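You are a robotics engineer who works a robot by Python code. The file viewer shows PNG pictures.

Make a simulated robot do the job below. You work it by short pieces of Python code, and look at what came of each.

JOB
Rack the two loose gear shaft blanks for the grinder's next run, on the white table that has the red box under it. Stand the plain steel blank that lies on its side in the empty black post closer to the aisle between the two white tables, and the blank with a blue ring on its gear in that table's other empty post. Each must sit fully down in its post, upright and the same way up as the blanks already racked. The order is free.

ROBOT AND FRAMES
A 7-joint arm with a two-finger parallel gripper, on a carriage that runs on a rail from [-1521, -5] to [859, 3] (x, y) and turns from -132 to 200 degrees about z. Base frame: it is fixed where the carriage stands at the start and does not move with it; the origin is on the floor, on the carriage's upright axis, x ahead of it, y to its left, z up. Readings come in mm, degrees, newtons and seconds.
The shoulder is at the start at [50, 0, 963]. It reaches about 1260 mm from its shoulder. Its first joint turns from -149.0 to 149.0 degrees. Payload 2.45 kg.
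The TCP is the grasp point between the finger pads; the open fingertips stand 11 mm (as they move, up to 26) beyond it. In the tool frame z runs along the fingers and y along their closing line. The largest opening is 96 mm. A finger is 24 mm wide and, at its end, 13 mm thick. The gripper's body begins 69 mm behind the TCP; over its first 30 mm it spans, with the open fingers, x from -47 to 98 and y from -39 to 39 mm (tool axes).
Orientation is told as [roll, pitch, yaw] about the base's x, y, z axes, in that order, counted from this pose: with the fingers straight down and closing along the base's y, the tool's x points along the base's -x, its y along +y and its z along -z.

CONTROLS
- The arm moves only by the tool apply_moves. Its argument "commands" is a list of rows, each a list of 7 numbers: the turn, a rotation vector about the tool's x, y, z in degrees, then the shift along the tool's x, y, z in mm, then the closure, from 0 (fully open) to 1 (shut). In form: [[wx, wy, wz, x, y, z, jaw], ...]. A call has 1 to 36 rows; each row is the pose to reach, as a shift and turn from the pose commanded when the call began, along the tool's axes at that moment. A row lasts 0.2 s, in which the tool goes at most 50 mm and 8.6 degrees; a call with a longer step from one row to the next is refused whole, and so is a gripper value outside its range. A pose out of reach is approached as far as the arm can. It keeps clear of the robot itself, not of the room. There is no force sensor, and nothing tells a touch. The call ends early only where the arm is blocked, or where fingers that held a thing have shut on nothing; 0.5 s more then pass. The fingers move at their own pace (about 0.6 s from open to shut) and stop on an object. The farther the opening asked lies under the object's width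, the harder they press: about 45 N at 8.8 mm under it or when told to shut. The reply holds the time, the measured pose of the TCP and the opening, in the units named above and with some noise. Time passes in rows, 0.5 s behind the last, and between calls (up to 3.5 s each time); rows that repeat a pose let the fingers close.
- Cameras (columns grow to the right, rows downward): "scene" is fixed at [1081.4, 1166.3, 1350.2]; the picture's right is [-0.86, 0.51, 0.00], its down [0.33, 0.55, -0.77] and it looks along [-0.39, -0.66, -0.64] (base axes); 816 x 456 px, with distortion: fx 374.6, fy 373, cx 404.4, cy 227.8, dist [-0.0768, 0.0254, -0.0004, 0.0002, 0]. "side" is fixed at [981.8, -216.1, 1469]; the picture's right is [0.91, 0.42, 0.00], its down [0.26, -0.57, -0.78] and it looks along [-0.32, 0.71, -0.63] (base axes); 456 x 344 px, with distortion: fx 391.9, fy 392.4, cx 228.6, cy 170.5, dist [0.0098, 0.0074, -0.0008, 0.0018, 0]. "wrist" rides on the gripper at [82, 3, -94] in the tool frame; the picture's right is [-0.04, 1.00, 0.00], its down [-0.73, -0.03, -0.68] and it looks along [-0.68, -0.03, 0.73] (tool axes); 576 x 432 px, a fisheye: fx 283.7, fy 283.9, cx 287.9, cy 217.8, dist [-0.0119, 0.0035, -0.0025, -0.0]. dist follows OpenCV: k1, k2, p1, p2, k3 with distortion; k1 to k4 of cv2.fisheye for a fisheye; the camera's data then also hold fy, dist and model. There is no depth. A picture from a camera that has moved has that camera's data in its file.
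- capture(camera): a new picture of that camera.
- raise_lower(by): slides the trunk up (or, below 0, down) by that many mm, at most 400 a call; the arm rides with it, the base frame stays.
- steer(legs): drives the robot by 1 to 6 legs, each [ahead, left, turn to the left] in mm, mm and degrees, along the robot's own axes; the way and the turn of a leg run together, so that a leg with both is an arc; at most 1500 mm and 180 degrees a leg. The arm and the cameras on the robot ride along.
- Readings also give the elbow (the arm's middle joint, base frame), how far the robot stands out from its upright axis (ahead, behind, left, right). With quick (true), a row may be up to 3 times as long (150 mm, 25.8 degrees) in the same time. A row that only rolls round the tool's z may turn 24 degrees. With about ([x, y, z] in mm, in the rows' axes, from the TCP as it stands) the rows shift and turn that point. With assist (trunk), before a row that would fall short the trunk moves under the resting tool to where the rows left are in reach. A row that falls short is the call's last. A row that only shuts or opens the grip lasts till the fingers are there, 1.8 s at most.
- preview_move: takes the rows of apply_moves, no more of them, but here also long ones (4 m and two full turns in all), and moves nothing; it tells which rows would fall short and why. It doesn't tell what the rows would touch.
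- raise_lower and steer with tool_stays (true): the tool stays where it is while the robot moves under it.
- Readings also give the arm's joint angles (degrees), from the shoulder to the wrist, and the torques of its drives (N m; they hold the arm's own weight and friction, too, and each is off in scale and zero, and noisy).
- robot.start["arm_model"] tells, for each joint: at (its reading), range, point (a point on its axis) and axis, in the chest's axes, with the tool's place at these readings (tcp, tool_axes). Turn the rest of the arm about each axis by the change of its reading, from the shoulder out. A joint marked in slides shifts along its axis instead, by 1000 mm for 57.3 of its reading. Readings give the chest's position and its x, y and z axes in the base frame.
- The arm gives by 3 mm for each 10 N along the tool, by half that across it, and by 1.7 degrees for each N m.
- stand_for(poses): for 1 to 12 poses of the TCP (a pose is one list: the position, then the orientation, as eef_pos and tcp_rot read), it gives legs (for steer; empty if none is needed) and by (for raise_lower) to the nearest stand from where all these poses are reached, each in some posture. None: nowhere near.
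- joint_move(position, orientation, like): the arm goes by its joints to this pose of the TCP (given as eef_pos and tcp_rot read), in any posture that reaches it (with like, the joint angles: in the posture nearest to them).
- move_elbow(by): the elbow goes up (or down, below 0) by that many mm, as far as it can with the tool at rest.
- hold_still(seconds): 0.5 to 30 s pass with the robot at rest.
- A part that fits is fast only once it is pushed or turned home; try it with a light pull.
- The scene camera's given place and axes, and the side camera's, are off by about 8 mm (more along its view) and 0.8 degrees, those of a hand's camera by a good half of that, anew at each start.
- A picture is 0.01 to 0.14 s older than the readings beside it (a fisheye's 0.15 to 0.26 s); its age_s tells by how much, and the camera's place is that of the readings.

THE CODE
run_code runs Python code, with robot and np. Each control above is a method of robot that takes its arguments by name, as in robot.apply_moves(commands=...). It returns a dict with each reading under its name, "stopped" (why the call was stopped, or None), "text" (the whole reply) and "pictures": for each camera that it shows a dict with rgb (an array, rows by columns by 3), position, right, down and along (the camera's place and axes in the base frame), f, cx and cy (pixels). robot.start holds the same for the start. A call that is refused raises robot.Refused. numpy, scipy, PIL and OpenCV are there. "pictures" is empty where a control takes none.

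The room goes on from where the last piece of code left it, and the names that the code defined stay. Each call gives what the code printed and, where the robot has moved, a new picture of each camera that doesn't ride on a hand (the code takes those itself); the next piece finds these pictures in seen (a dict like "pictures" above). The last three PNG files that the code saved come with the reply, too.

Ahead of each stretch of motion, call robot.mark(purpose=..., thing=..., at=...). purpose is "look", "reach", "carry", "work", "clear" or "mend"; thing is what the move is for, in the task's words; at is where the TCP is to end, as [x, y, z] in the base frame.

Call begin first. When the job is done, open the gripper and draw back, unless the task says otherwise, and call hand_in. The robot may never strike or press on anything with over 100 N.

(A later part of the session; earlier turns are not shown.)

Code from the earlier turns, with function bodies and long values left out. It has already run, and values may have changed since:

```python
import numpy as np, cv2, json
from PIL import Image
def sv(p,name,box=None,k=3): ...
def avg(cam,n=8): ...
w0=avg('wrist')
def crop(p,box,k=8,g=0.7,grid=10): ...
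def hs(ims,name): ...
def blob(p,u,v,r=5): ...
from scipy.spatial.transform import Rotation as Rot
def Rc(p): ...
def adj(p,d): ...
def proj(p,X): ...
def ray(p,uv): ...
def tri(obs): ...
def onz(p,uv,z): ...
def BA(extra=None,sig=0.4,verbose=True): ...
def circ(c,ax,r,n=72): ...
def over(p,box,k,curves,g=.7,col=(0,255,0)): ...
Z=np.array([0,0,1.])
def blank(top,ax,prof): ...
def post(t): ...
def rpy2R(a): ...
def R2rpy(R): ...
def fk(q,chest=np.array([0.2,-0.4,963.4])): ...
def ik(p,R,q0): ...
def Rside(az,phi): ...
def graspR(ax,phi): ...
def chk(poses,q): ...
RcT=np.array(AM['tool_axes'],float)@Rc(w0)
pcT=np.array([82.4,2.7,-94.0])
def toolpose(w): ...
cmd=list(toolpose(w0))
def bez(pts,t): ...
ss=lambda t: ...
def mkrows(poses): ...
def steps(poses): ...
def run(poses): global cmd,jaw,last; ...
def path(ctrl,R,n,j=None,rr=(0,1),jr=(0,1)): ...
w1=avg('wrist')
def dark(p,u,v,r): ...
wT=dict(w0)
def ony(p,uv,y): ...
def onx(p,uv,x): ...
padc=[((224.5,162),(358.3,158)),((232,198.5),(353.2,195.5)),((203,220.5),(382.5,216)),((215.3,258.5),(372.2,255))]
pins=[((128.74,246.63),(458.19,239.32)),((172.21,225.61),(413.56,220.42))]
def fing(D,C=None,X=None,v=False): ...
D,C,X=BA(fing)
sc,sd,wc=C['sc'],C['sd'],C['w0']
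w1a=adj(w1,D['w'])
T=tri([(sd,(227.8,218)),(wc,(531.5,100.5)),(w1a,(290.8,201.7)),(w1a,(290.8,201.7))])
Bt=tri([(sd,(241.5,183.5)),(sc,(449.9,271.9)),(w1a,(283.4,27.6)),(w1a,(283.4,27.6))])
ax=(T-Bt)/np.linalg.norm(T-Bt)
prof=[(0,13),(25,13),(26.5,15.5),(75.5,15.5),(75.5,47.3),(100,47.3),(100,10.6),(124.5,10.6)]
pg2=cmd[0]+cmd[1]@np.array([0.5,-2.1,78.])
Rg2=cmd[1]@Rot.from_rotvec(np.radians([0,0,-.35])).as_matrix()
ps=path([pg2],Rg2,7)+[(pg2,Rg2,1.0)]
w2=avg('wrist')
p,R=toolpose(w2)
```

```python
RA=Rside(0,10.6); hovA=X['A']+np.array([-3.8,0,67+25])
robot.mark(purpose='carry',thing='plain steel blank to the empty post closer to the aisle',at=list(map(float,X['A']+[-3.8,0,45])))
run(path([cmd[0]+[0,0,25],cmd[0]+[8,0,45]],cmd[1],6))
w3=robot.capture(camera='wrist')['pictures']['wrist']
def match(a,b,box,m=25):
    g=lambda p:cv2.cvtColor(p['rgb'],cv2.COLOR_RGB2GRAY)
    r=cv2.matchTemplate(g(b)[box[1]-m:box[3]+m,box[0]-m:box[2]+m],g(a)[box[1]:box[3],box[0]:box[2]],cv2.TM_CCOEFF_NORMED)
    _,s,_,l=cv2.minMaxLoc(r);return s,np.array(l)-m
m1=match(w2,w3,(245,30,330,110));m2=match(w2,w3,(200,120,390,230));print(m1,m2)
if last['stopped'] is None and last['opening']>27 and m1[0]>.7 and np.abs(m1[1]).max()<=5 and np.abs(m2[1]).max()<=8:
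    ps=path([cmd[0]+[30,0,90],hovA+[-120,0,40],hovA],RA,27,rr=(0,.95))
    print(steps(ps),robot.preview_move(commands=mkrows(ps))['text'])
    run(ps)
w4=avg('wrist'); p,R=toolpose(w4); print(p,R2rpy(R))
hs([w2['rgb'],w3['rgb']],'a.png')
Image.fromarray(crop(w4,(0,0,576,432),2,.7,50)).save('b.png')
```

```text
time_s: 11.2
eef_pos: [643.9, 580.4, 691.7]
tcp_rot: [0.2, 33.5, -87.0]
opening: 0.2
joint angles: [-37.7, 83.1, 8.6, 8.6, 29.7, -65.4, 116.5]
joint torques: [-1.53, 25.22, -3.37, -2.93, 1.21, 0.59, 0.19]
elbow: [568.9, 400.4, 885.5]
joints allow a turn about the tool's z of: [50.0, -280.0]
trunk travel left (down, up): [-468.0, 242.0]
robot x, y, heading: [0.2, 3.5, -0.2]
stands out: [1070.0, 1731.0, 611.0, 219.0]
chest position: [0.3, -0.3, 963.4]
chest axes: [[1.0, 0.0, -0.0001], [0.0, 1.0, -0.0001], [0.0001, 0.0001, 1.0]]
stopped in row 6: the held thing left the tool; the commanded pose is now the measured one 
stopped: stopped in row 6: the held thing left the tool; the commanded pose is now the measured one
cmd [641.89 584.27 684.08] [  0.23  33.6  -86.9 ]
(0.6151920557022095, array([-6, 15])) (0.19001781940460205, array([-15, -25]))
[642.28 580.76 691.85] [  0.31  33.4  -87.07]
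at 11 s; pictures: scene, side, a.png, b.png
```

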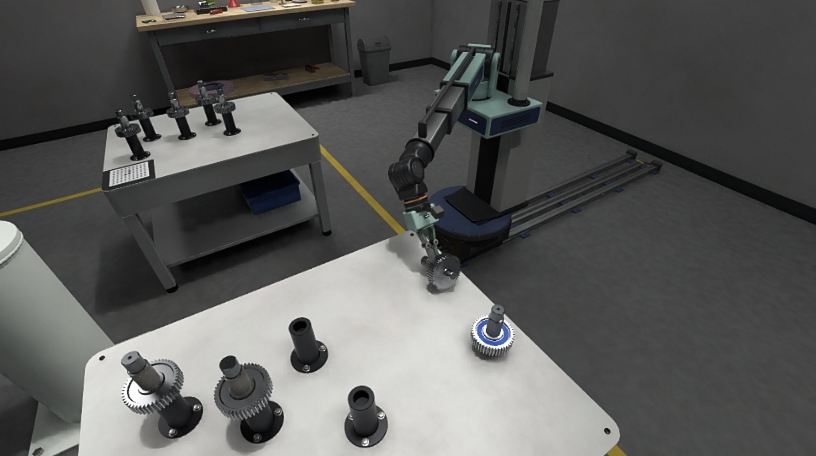

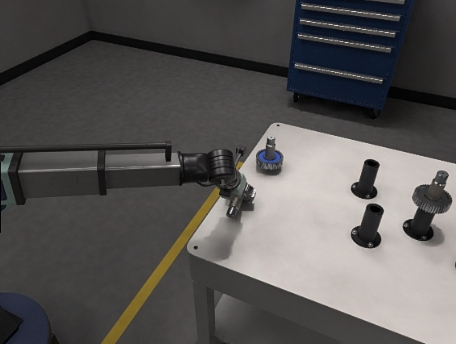

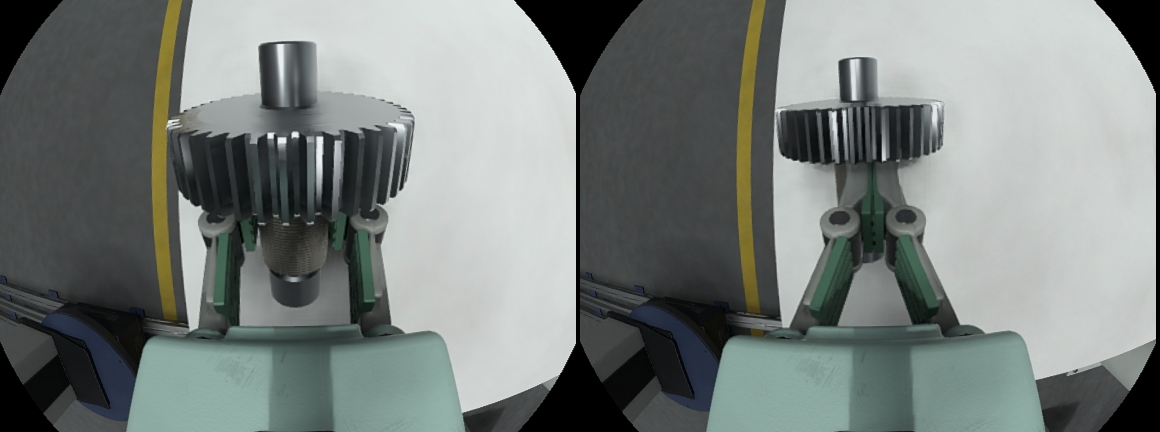

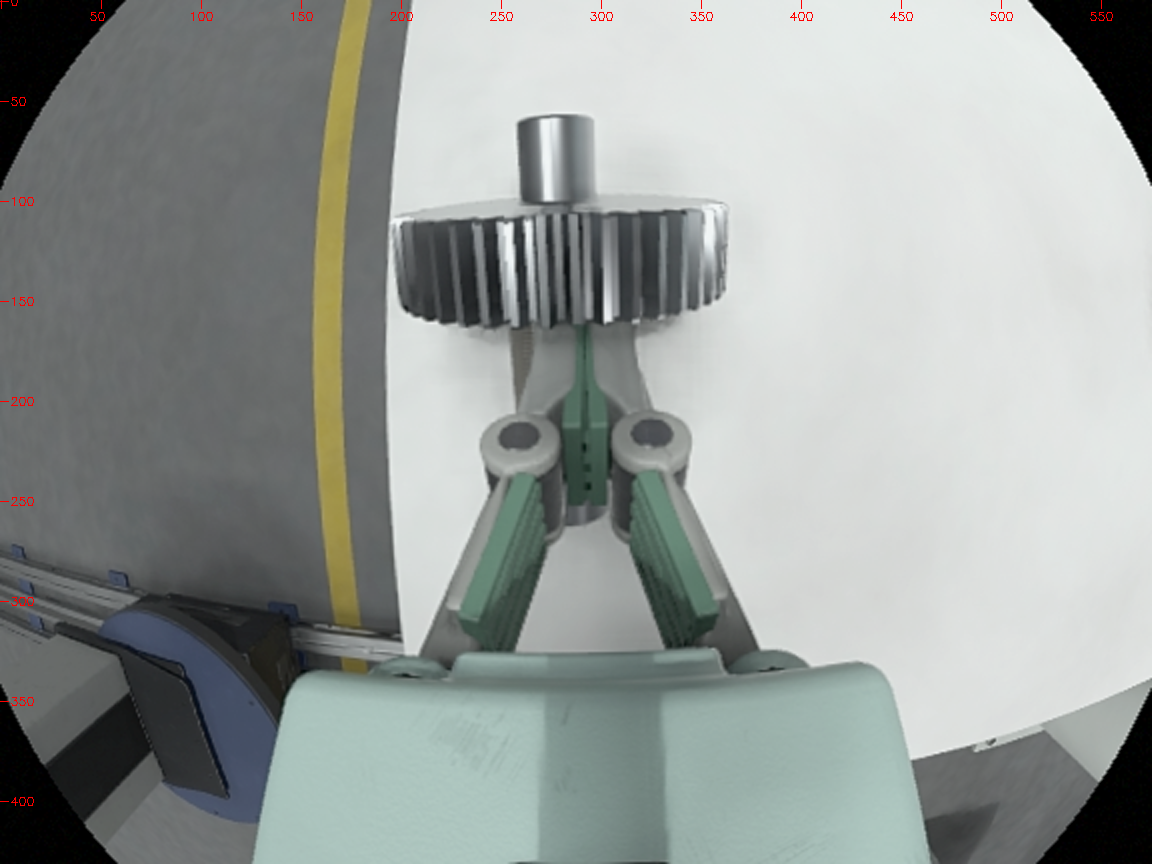

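```python
cmd=list(toolpose(w4))
sc4=adj(avg('scene'),D['sc']); sd4=adj(avg('side'),D['sd']); w5=avg('wrist'); w5a=adj(w5,D['w'])
prof=[(0,13.2),(25,13.2),(26.5,16),(75.5,16),(75.5,47),(100,47),(100,10.6),(124.5,10.6)]
cv=blank(T,ax,prof)
hs([over(sc4,(405,235,475,305),10,cv),over(sd4,(205,165,275,235),10,cv)],'a.png')
hs([over(w5a,(180,40,400,280),4,cv),crop(w2,(190,190,400,330),4)],'b.png')
print(toolpose(w5)[0],np.abs(w5['rgb'].astype(int)-w4['rgb']).mean())
```

```text
[642.28 580.76 691.85] 1.002708654835391
at 11 s; pictures: a.png, b.png
```

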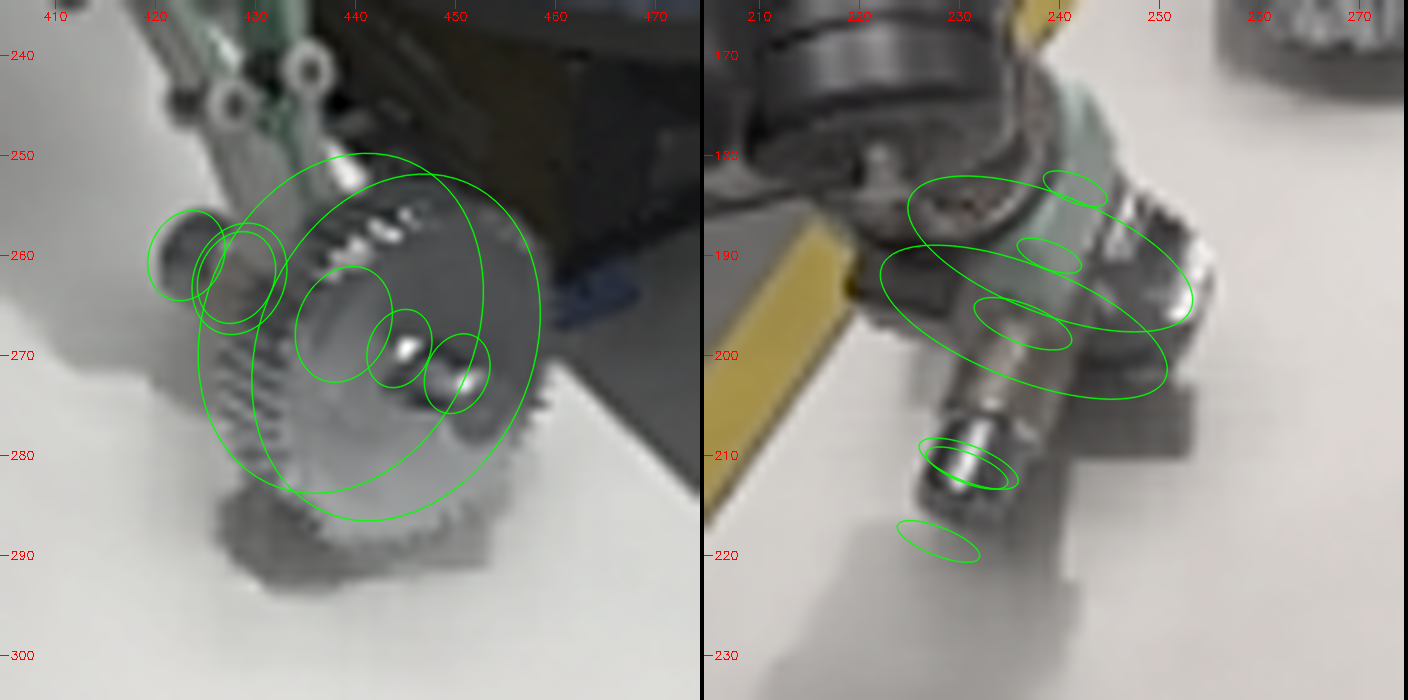

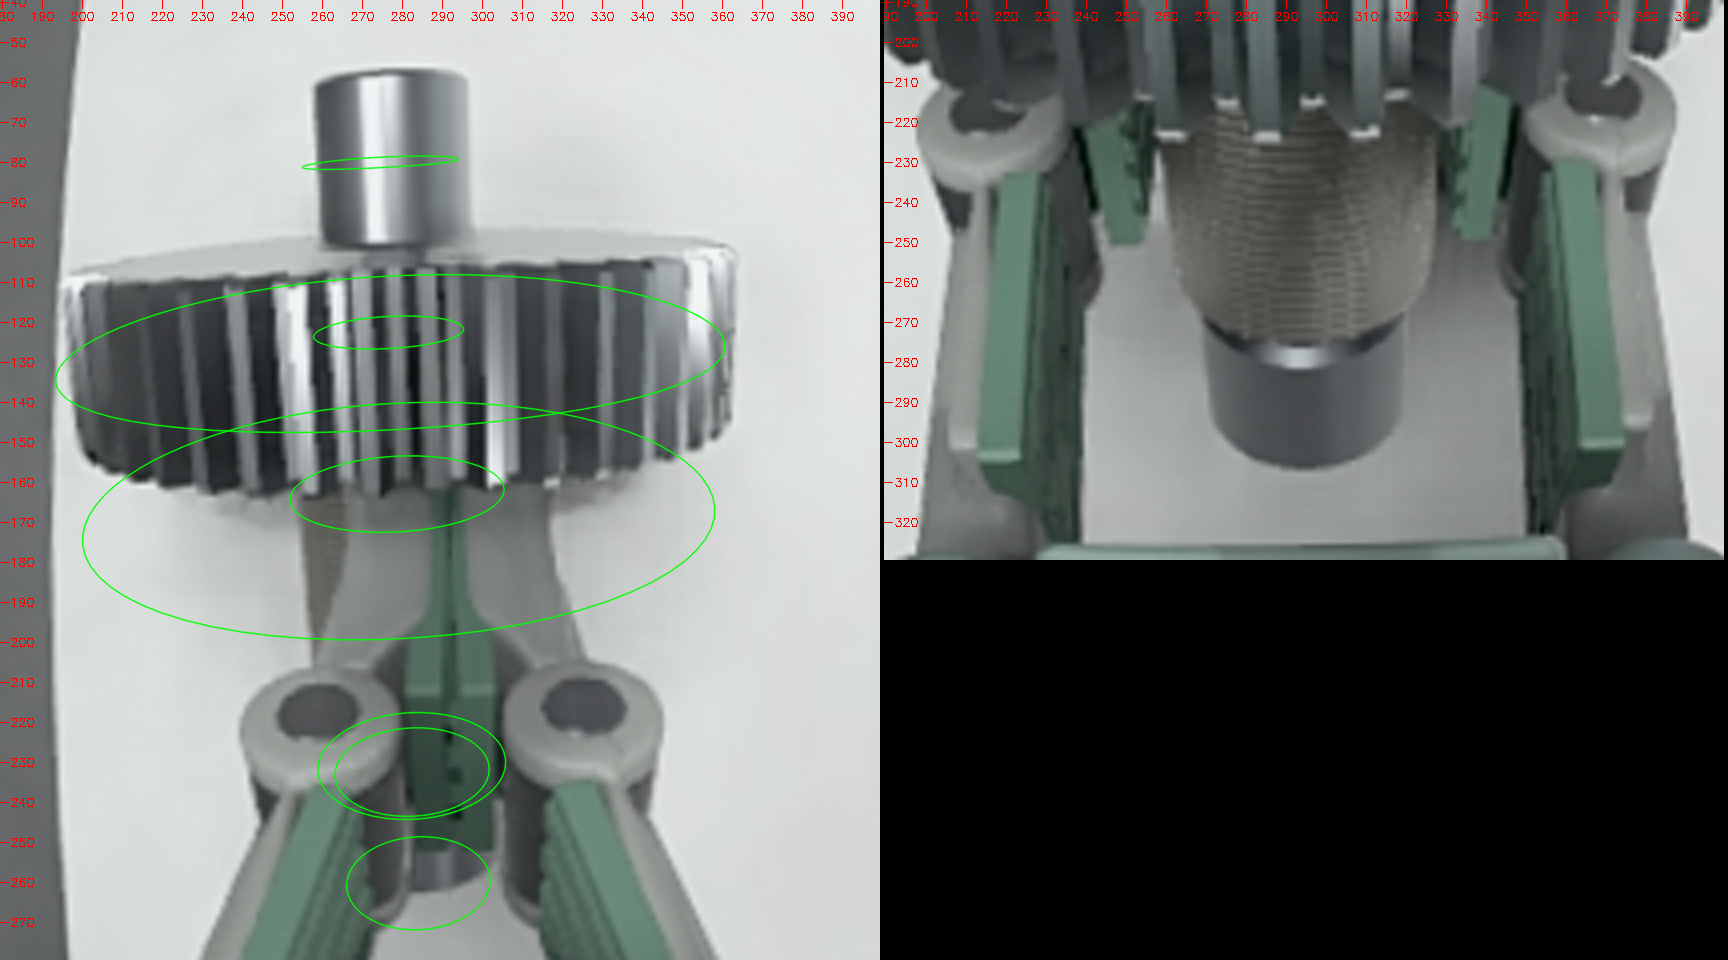

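```python
T5=tri([(sd4,(230.3,214.0)),(sc4,(424.2,260.0)),(w5a,(286.5,251.5))])
B5=tri([(sc4,(452,275.3)),(w5a,(277,58.8))])
ax5=(T5-B5)/np.linalg.norm(T5-B5);print(T5,B5,np.linalg.norm(T5-B5),ax5,np.degrees(np.arcsin(ax5[2])))
cv=blank(T5,ax5,prof)
hs([over(sc4,(405,235,475,305),8,cv),over(sd4,(205,165,275,235),8,cv),over(w5a,(180,40,400,280),3,cv)],'a.png')
def low(T,ax,s,r):
    d=-Z+ax*ax[2];d/=np.linalg.norm(d);return T-ax*s+d*r
print('rim',low(T,ax,75.5,47),low(T5,ax5,75.5,47),'tip',low(T,ax,0,13.2),low(T5,ax5,0,13.2))
p,R=toolpose(w5)
for c in [(12,0,26),(12,0,22),(-12,0,22)]:
    q=p+R@np.array(c);s=-(q-T5)@ax5;print(c,q,s,np.linalg.norm(q-(T5-ax5*s)))
```

```text
[640.07 541.83 625.53] [633.39 658.85 662.5 ] 122.89925579316372 [ 0.05 -0.95 -0.3 ] -17.50257781931672
rim [632.72 619.36 600.38] [635.16 627.83 603.42] tip [637.07 536.78 602.46] [639.85 545.79 612.95]
(12, 0, 26) [641.18 605.07 676.75] 75.55999275226459 30.24708726051568
(12, 0, 22) [641.27 602.87 680.09] 74.46471150758859 34.047528768954564
(-12, 0, 22) [642.3  582.86 666.88] 51.38261333832844 27.531781263483385
at 11 s; pictures: a.png
```

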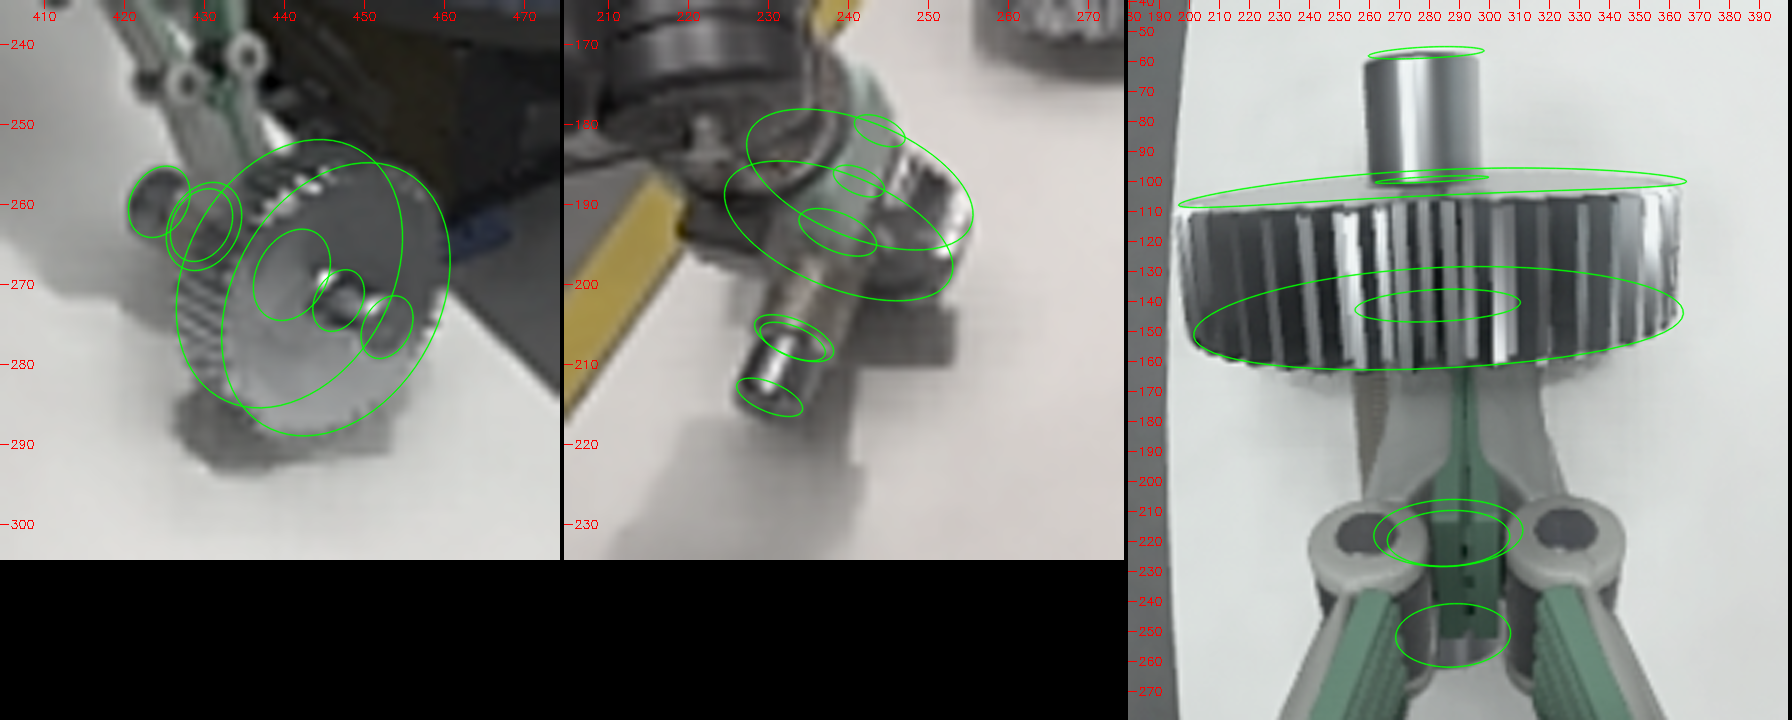

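```python
LOG=[]
_run=run
def run(poses):
    global cmd
    r=_run(poses); LOG.append({k:v for k,v in r.items() if k!='pictures'})
    if r['stopped']: cmd=list(toolpose(robot.capture(camera='wrist')['pictures']['wrist']))
    return r
wTa=adj(wT,D['w'])
for uv in [(293,334),(160,336),(430,331),(293,325)]: print('body',onz(wTa,uv,-69))
tgt=cmd[0]+np.array([0,-15,2.])
robot.mark(purpose='mend',thing='plain steel blank: let it settle off the fingertips after the slip',at=list(map(float,tgt)))
run(path([tgt],cmd[1],6))
w6=avg('wrist');w6a=adj(w6,D['w']);print(toolpose(w6)[0])
sc6=adj(avg('scene'),D['sc']); sd6=adj(avg('side'),D['sd'])
T6=T+[2,7.5,0];cv=blank(T6,ax,prof)
hs([over(sc6,(405,235,475,305),8,cv),over(sd6,(205,165,275,235),8,cv),over(w6a,(180,20,400,260),3,cv)],'a.png')
```

```text
body [ 23.87  -0.04 -69.  ]
body [ 18.65 -32.64 -69.  ]
body [ 18.54  33.16 -69.  ]
body [ 28.36   0.04 -69.  ]
time_s: 12.7
eef_pos: [642.5, 567.0, 689.7]
tcp_rot: [0.4, 33.7, -87.1]
opening: 0.2
joint angles: [-36.9, 82.9, 8.4, 8.4, 30.1, -65.6, 115.5]
joint torques: [0.5, 22.23, -4.58, -3.99, 0.74, 0.29, 0.2]
elbow: [567.5, 389.7, 881.8]
joints allow a turn about the tool's z of: [50.0, -280.0]
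trunk travel left (down, up): [-468.0, 242.0]
robot x, y, heading: [0.2, 3.5, -0.2]
stands out: [1070.0, 1731.0, 597.0, 219.0]
chest position: [0.2, -0.4, 963.4]
chest axes: [[1.0, 0.0, 0.0], [0.0, 1.0, 0.0], [0.0, 0.0, 1.0]] 
stopped: None
cmd [642.28 565.76 693.85] [  0.31  33.4  -87.07]
[642.86 567.57 689.79]
at 13 s; pictures: scene, side, a.png
```

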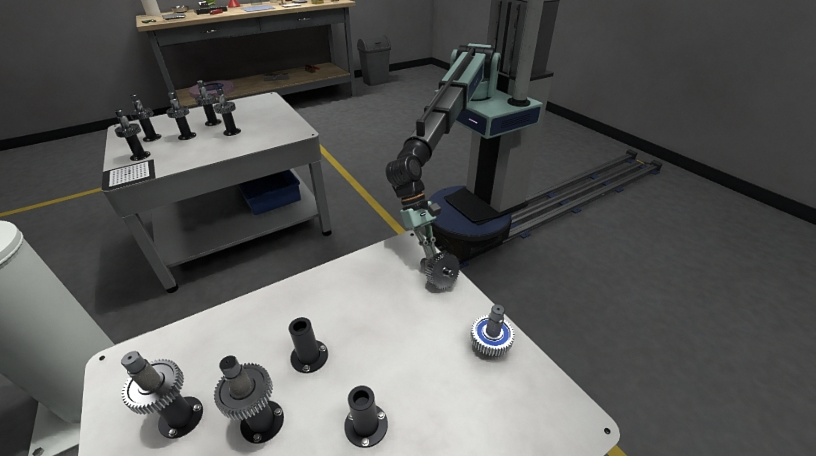

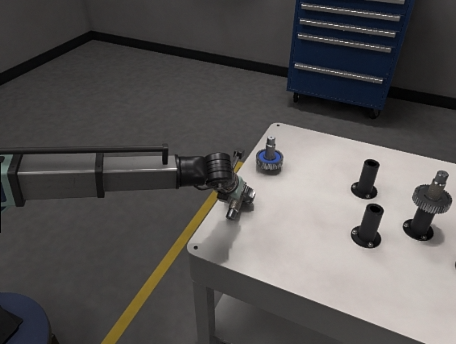

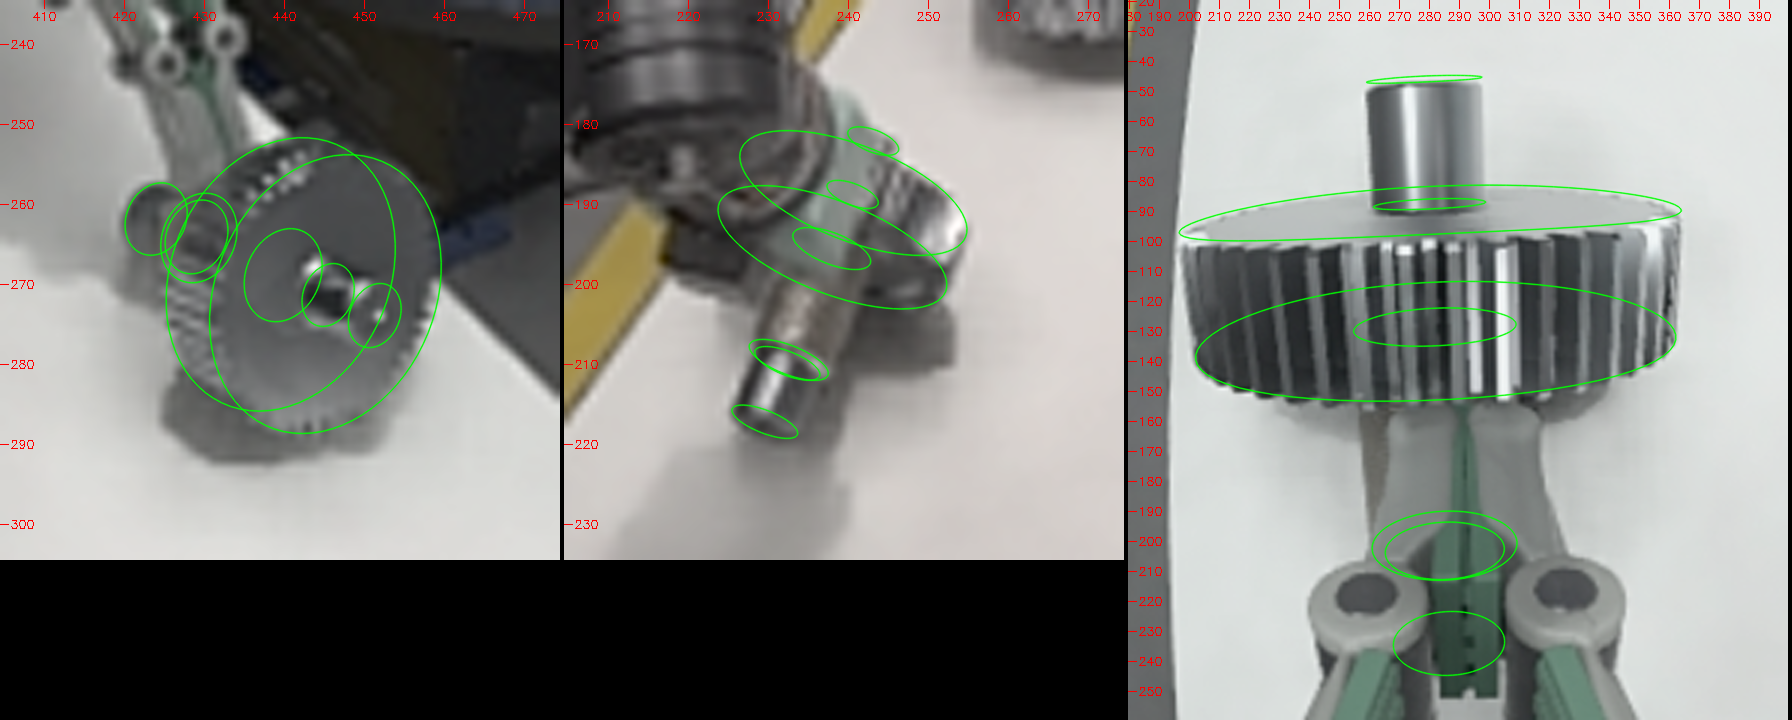

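```python
cmd=list(toolpose(w6))
def boxpts(x,y,z,n=5): return np.array(np.meshgrid(np.linspace(*x,n),np.linspace(*y,n),np.linspace(*z,n))).reshape(3,-1).T
def handpts(j):
    h=48*(1-j)
    return np.vstack([boxpts((-12,12),(h,h+19),(-69,26),7),boxpts((-12,12),(-h-19,-h),(-69,26),7),boxpts((-47,30),(-39,39),(-160,-69)),boxpts((30,100),(-22,22),(-135,-69)),boxpts((-60,60),(-60,60),(-270,-130))])
def dblank(Q,T,ax):
    s=-(Q-T)@ax;r=np.linalg.norm(Q-T+np.outer(s,ax),axis=1);out=[]
    for a,b,R in [(0,25.5,13.2),(25.5,75.5,16.2),(75.5,100,47),(100,124.5,10.6)]:
        ds=np.maximum(a-s,s-b);dr=r-R
        out.append(np.where((ds<0)&(dr<0),np.maximum(ds,dr),np.hypot(np.maximum(ds,0),np.maximum(dr,0))))
    return np.min(out)
def dpost(Q,t):
    r=np.linalg.norm((Q-t)[:,:2],axis=1);return np.min(np.hypot(np.maximum(r-22,0),np.maximum(Q[:,2]-t[2],0)))
def clear(ps,objs,q=None):
    q=np.array(last['joint angles']) if q is None else q;m=[]
    for p,R,j in ps:
        Q=p+handpts(j)@R.T;q=ik(p,R,q);d=np.array([dblank(Q,*o) for o in objs]+[dpost(Q,X['A']),dpost(Q,X['B']),Q[:,2].min()-601.7]);m.append(d)
        print(p.round(),d.round(),q.round())
    return np.array(m)
Rb=Rside(10,30);pb=np.r_[X['blue'][:2],679.5]-np.r_[Rb[:2,2],0]*2.6
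preb=pb-Rb[:,2]*70
ps=path([cmd[0]+[0,-55,95],[530,690,830],preb-Rb[:,2]*70,preb],Rb,26,0.3,rr=(.08,.97),jr=(.35,.6))
print(steps(ps));m=clear(ps,[(T6,ax),(X['blue'],Z)]);pv=robot.preview_move(commands=mkrows(ps))['text'];print(pv)
```

```text
(np.float64(26.084839093747238), np.float64(8.162659269994169))
[643. 567. 691.] [  4. 199. 336. 390.  61.] [-37.  83.   8.   8.  30. -66. 116.]
[643. 564. 696.] [  4. 202. 338. 392.  66.] [-37.  83.   8.   8.  30. -66. 116.]
[642. 561. 703.] [  5. 206. 341. 397.  73.] [-37.  84.   8.   8.  30. -67. 115.]
[640. 559. 713.] [ 13. 210. 346. 399.  82.] [-37.  85.   8.   8.  28. -67. 115.]
[637. 558. 723.] [ 22. 213. 353. 402.  92.] [-37.  86.   8.   8.  26. -68. 114.]
[633. 561. 735.] [ 31. 214. 357. 405. 103.] [-38.  87.   8.   8.  23. -69. 113.]
[626. 566. 747.] [ 38. 212. 361. 407. 114.] [-40.  88.   8.   8.  19. -70. 112.]
[618. 576. 757.] [ 45. 208. 366. 408. 124.] [-42.  89.   8.   8.  15. -71. 111.]
[609. 591. 767.] [ 50. 200. 373. 409. 133.] [-44.  90.   8.   8.  10. -71. 110.]
[598. 608. 775.] [ 55. 189. 376. 405. 139.] [-47.  91.   8.   8.   5. -71. 108.]
[588. 630. 780.] [ 63. 172. 381. 398. 143.] [-50.  92.   8.   8.  -1. -71. 106.]
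[578. 653. 783.] [ 71. 150. 389. 391. 144.] [-53.  92.   9.   9.  -7. -71. 105.]
[570. 678. 783.] [ 79. 127. 398. 384. 141.] [-56.  91.   9.   9. -12. -71. 102.]
[563. 702. 780.] [ 88. 106. 408. 379. 135.] [-58.  91.  10.  10. -18. -71. 100.]
[558. 726. 775.] [ 96.  87. 420. 375. 129.] [-60.  90.  10.  10. -24. -70.  98.]
[555. 748. 769.] [104.  73. 431. 373. 122.] [-62.  89.  10.  10. -30. -69.  95.]
[555. 768. 761.] [108.  62. 438. 373. 117.] [-64.  88.  11.  11. -35. -67.  93.]
[557. 784. 753.] [112.  56. 434. 372. 111.] [-65.  86.  11.  11. -40. -66.  90.]
[561. 797. 745.] [117.  52. 428. 370. 106.] [-66.  85.  11.  11. -44. -64.  88.]
[566. 808. 737.] [122.  47. 421. 367.  99.] [-66.  84.  12.  12. -49. -62.  86.]
[572. 815. 730.] [123.  44. 414. 363.  86.] [-66.  83.  12.  12. -52. -60.  84.]
[578. 820. 724.] [124.  42. 408. 357.  76.] [-66.  82.  12.  12. -55. -59.  83.]
[583. 823. 720.] [125.  39. 402. 349.  69.] [-66.  82.  12.  12. -58. -57.  81.]
[588. 824. 717.] [125.  36. 397. 344.  64.] [-66.  81.  12.  12. -59. -56.  81.]
[591. 825. 715.] [125.  34. 394. 340.  61.] [-66.  81.  12.  12. -60. -56.  80.]
[592. 825. 714.] [125.  33. 393. 339.  61.] [-66.  81.  12.  12. -60. -56.  80.]
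every row is in reach
at 13 s; pictures: scene, side
```

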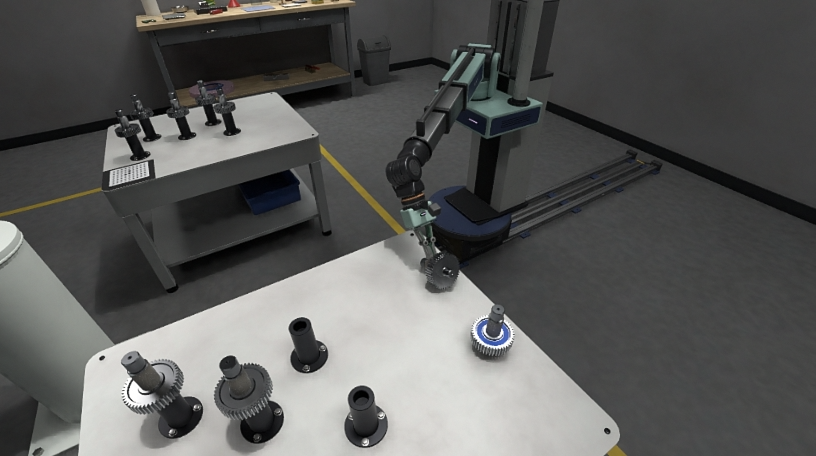

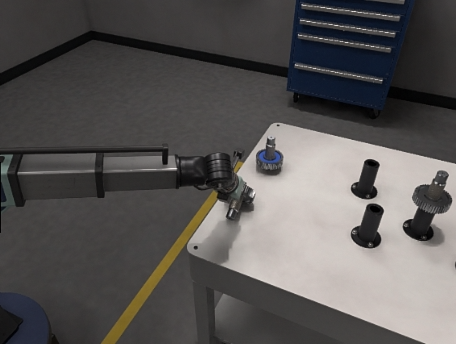

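```python
robot.mark(purpose='reach',thing='blank with a blue ring on its gear',at=list(map(float,pb)))
run(ps)
w7=avg('wrist');w7a=adj(w7,D['w']);p,R=toolpose(w7);print(p,R2rpy(R))
hs([over(w7a,(0,0,576,432),3,blank(X['blue'],Z,prof)+post(X['A'])+post(X['B'])+blank(X['r1'],Z,prof))],'a.png')
```

```text
time_s: 18.2
eef_pos: [591.1, 824.2, 715.2]
tcp_rot: [0.0, -60.0, 10.1]
opening: 67.2
joint angles: [-65.8, 80.8, 12.0, 12.0, -60.0, -55.8, 80.3]
joint torques: [0.23, 27.1, -6.11, -5.09, -0.89, 0.06, 0.1]
elbow: [367.7, 700.1, 839.2]
joints allow a turn about the tool's z of: [90.0, -250.0]
trunk travel left (down, up): [-468.0, 242.0]
robot x, y, heading: [0.2, 3.5, -0.2]
stands out: [1070.0, 1731.0, 876.0, 219.0]
chest position: [0.2, -0.4, 963.4]
chest axes: [[1.0, 0.0, 0.0], [0.0, 1.0, 0.0], [0.0, 0.0, 1.0]] 
stopped: None
cmd [591.78 825.14 714.5 ] [ -0. -60.  10.]
[591.89 826.15 714.24] [  0.23 -60.18   9.98]
at 18 s; pictures: scene, side, a.png
```

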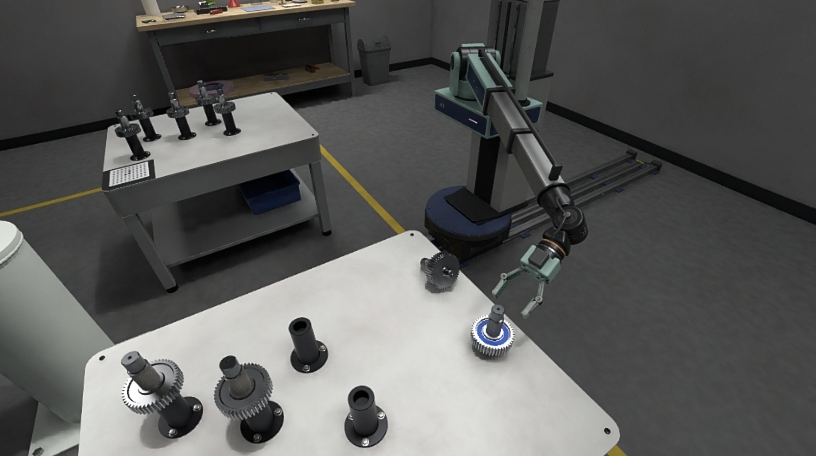

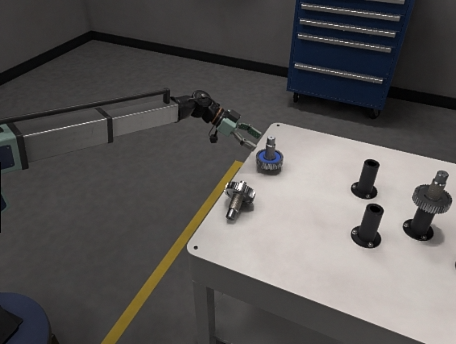

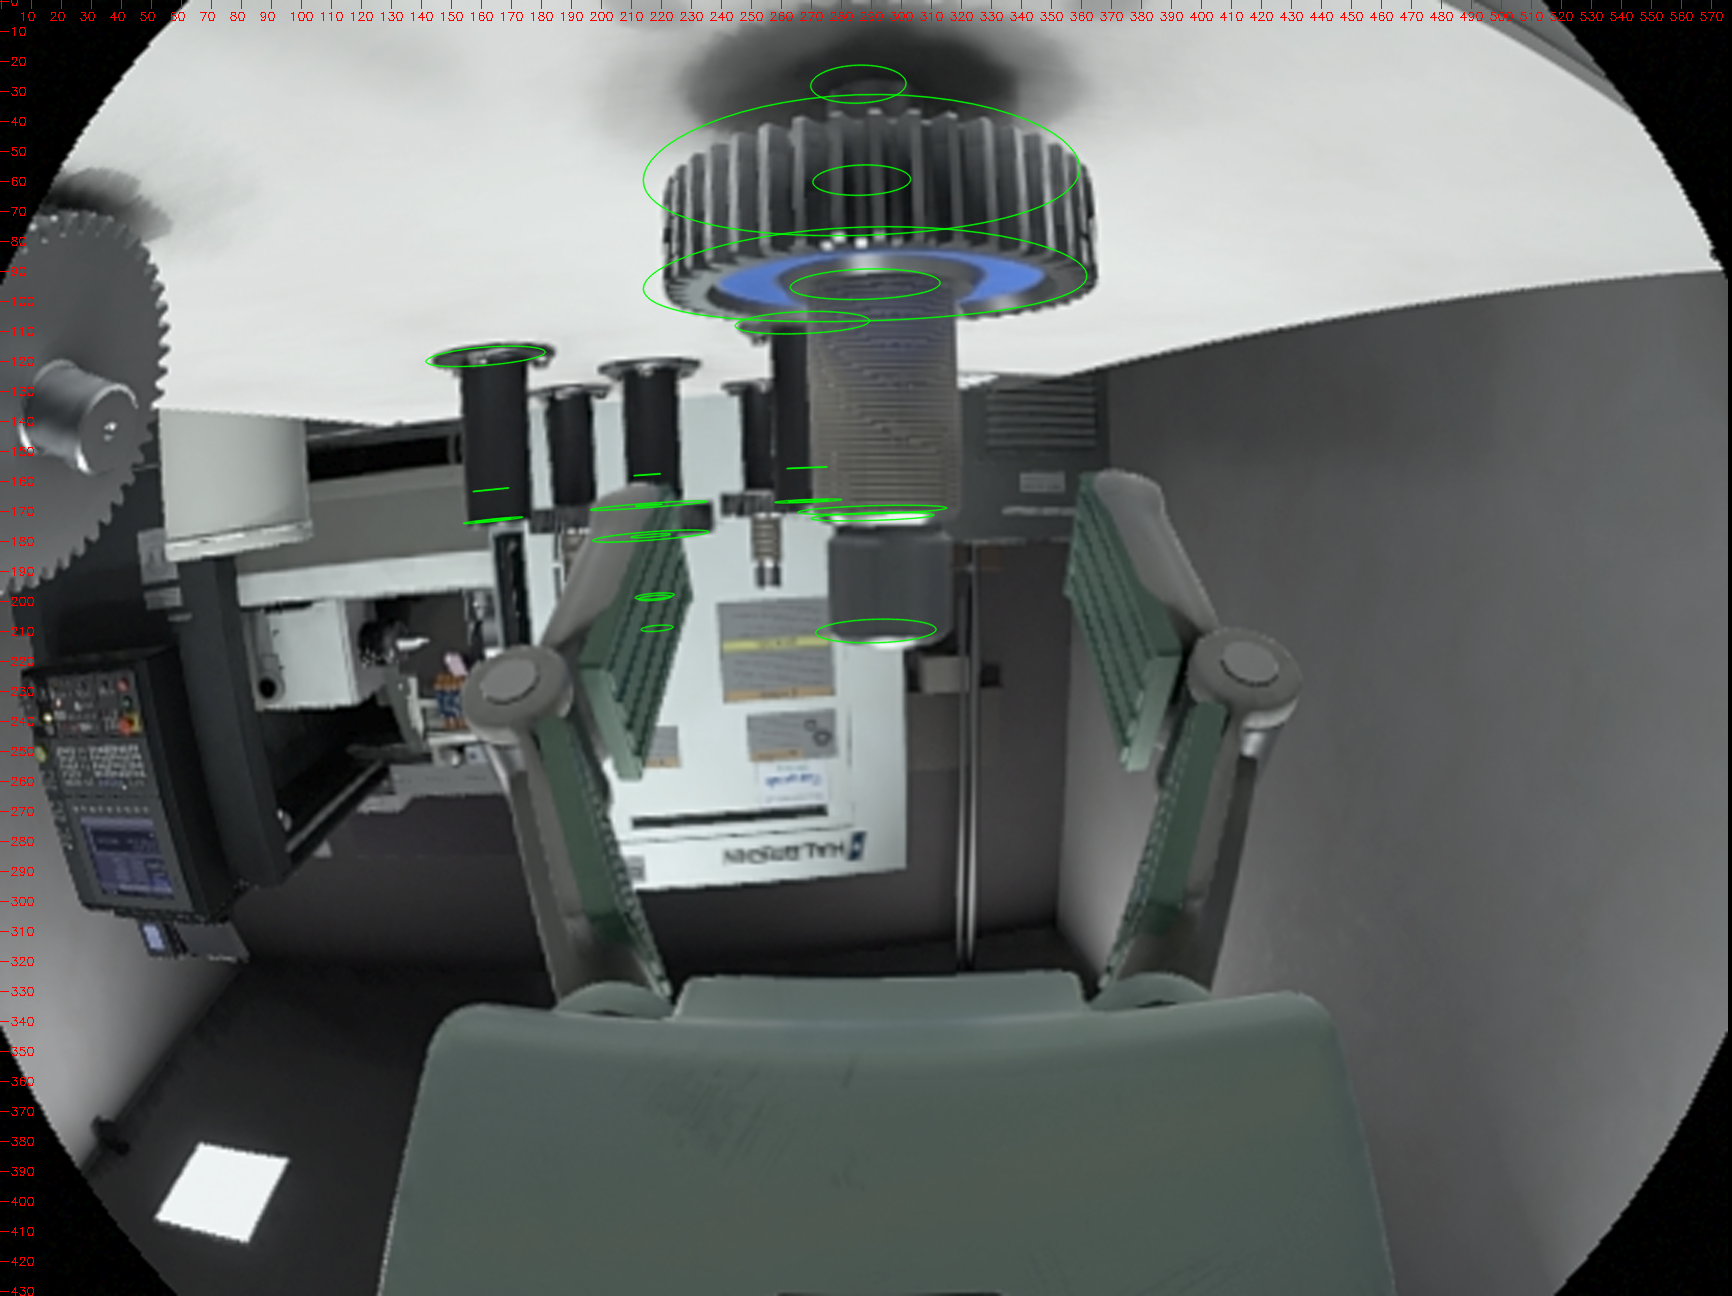

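```python
hs([crop(w7,(140,105,245,200),7,.45),crop(w7,(240,95,335,225),7,.45)],'a.png')
hs([crop(w7,(0,110,60,170),8,.7),crop(w7,(215,10,370,115),7,.4)],'b.png')
sc7=avg('scene');sd7=avg('side')
hs([crop(sc7,(470,215,600,345),6,.6),crop(sd7,(175,85,290,180),7,.6)],'c.png')
```

```text
at 18 s; pictures: a.png, b.png, c.png
```

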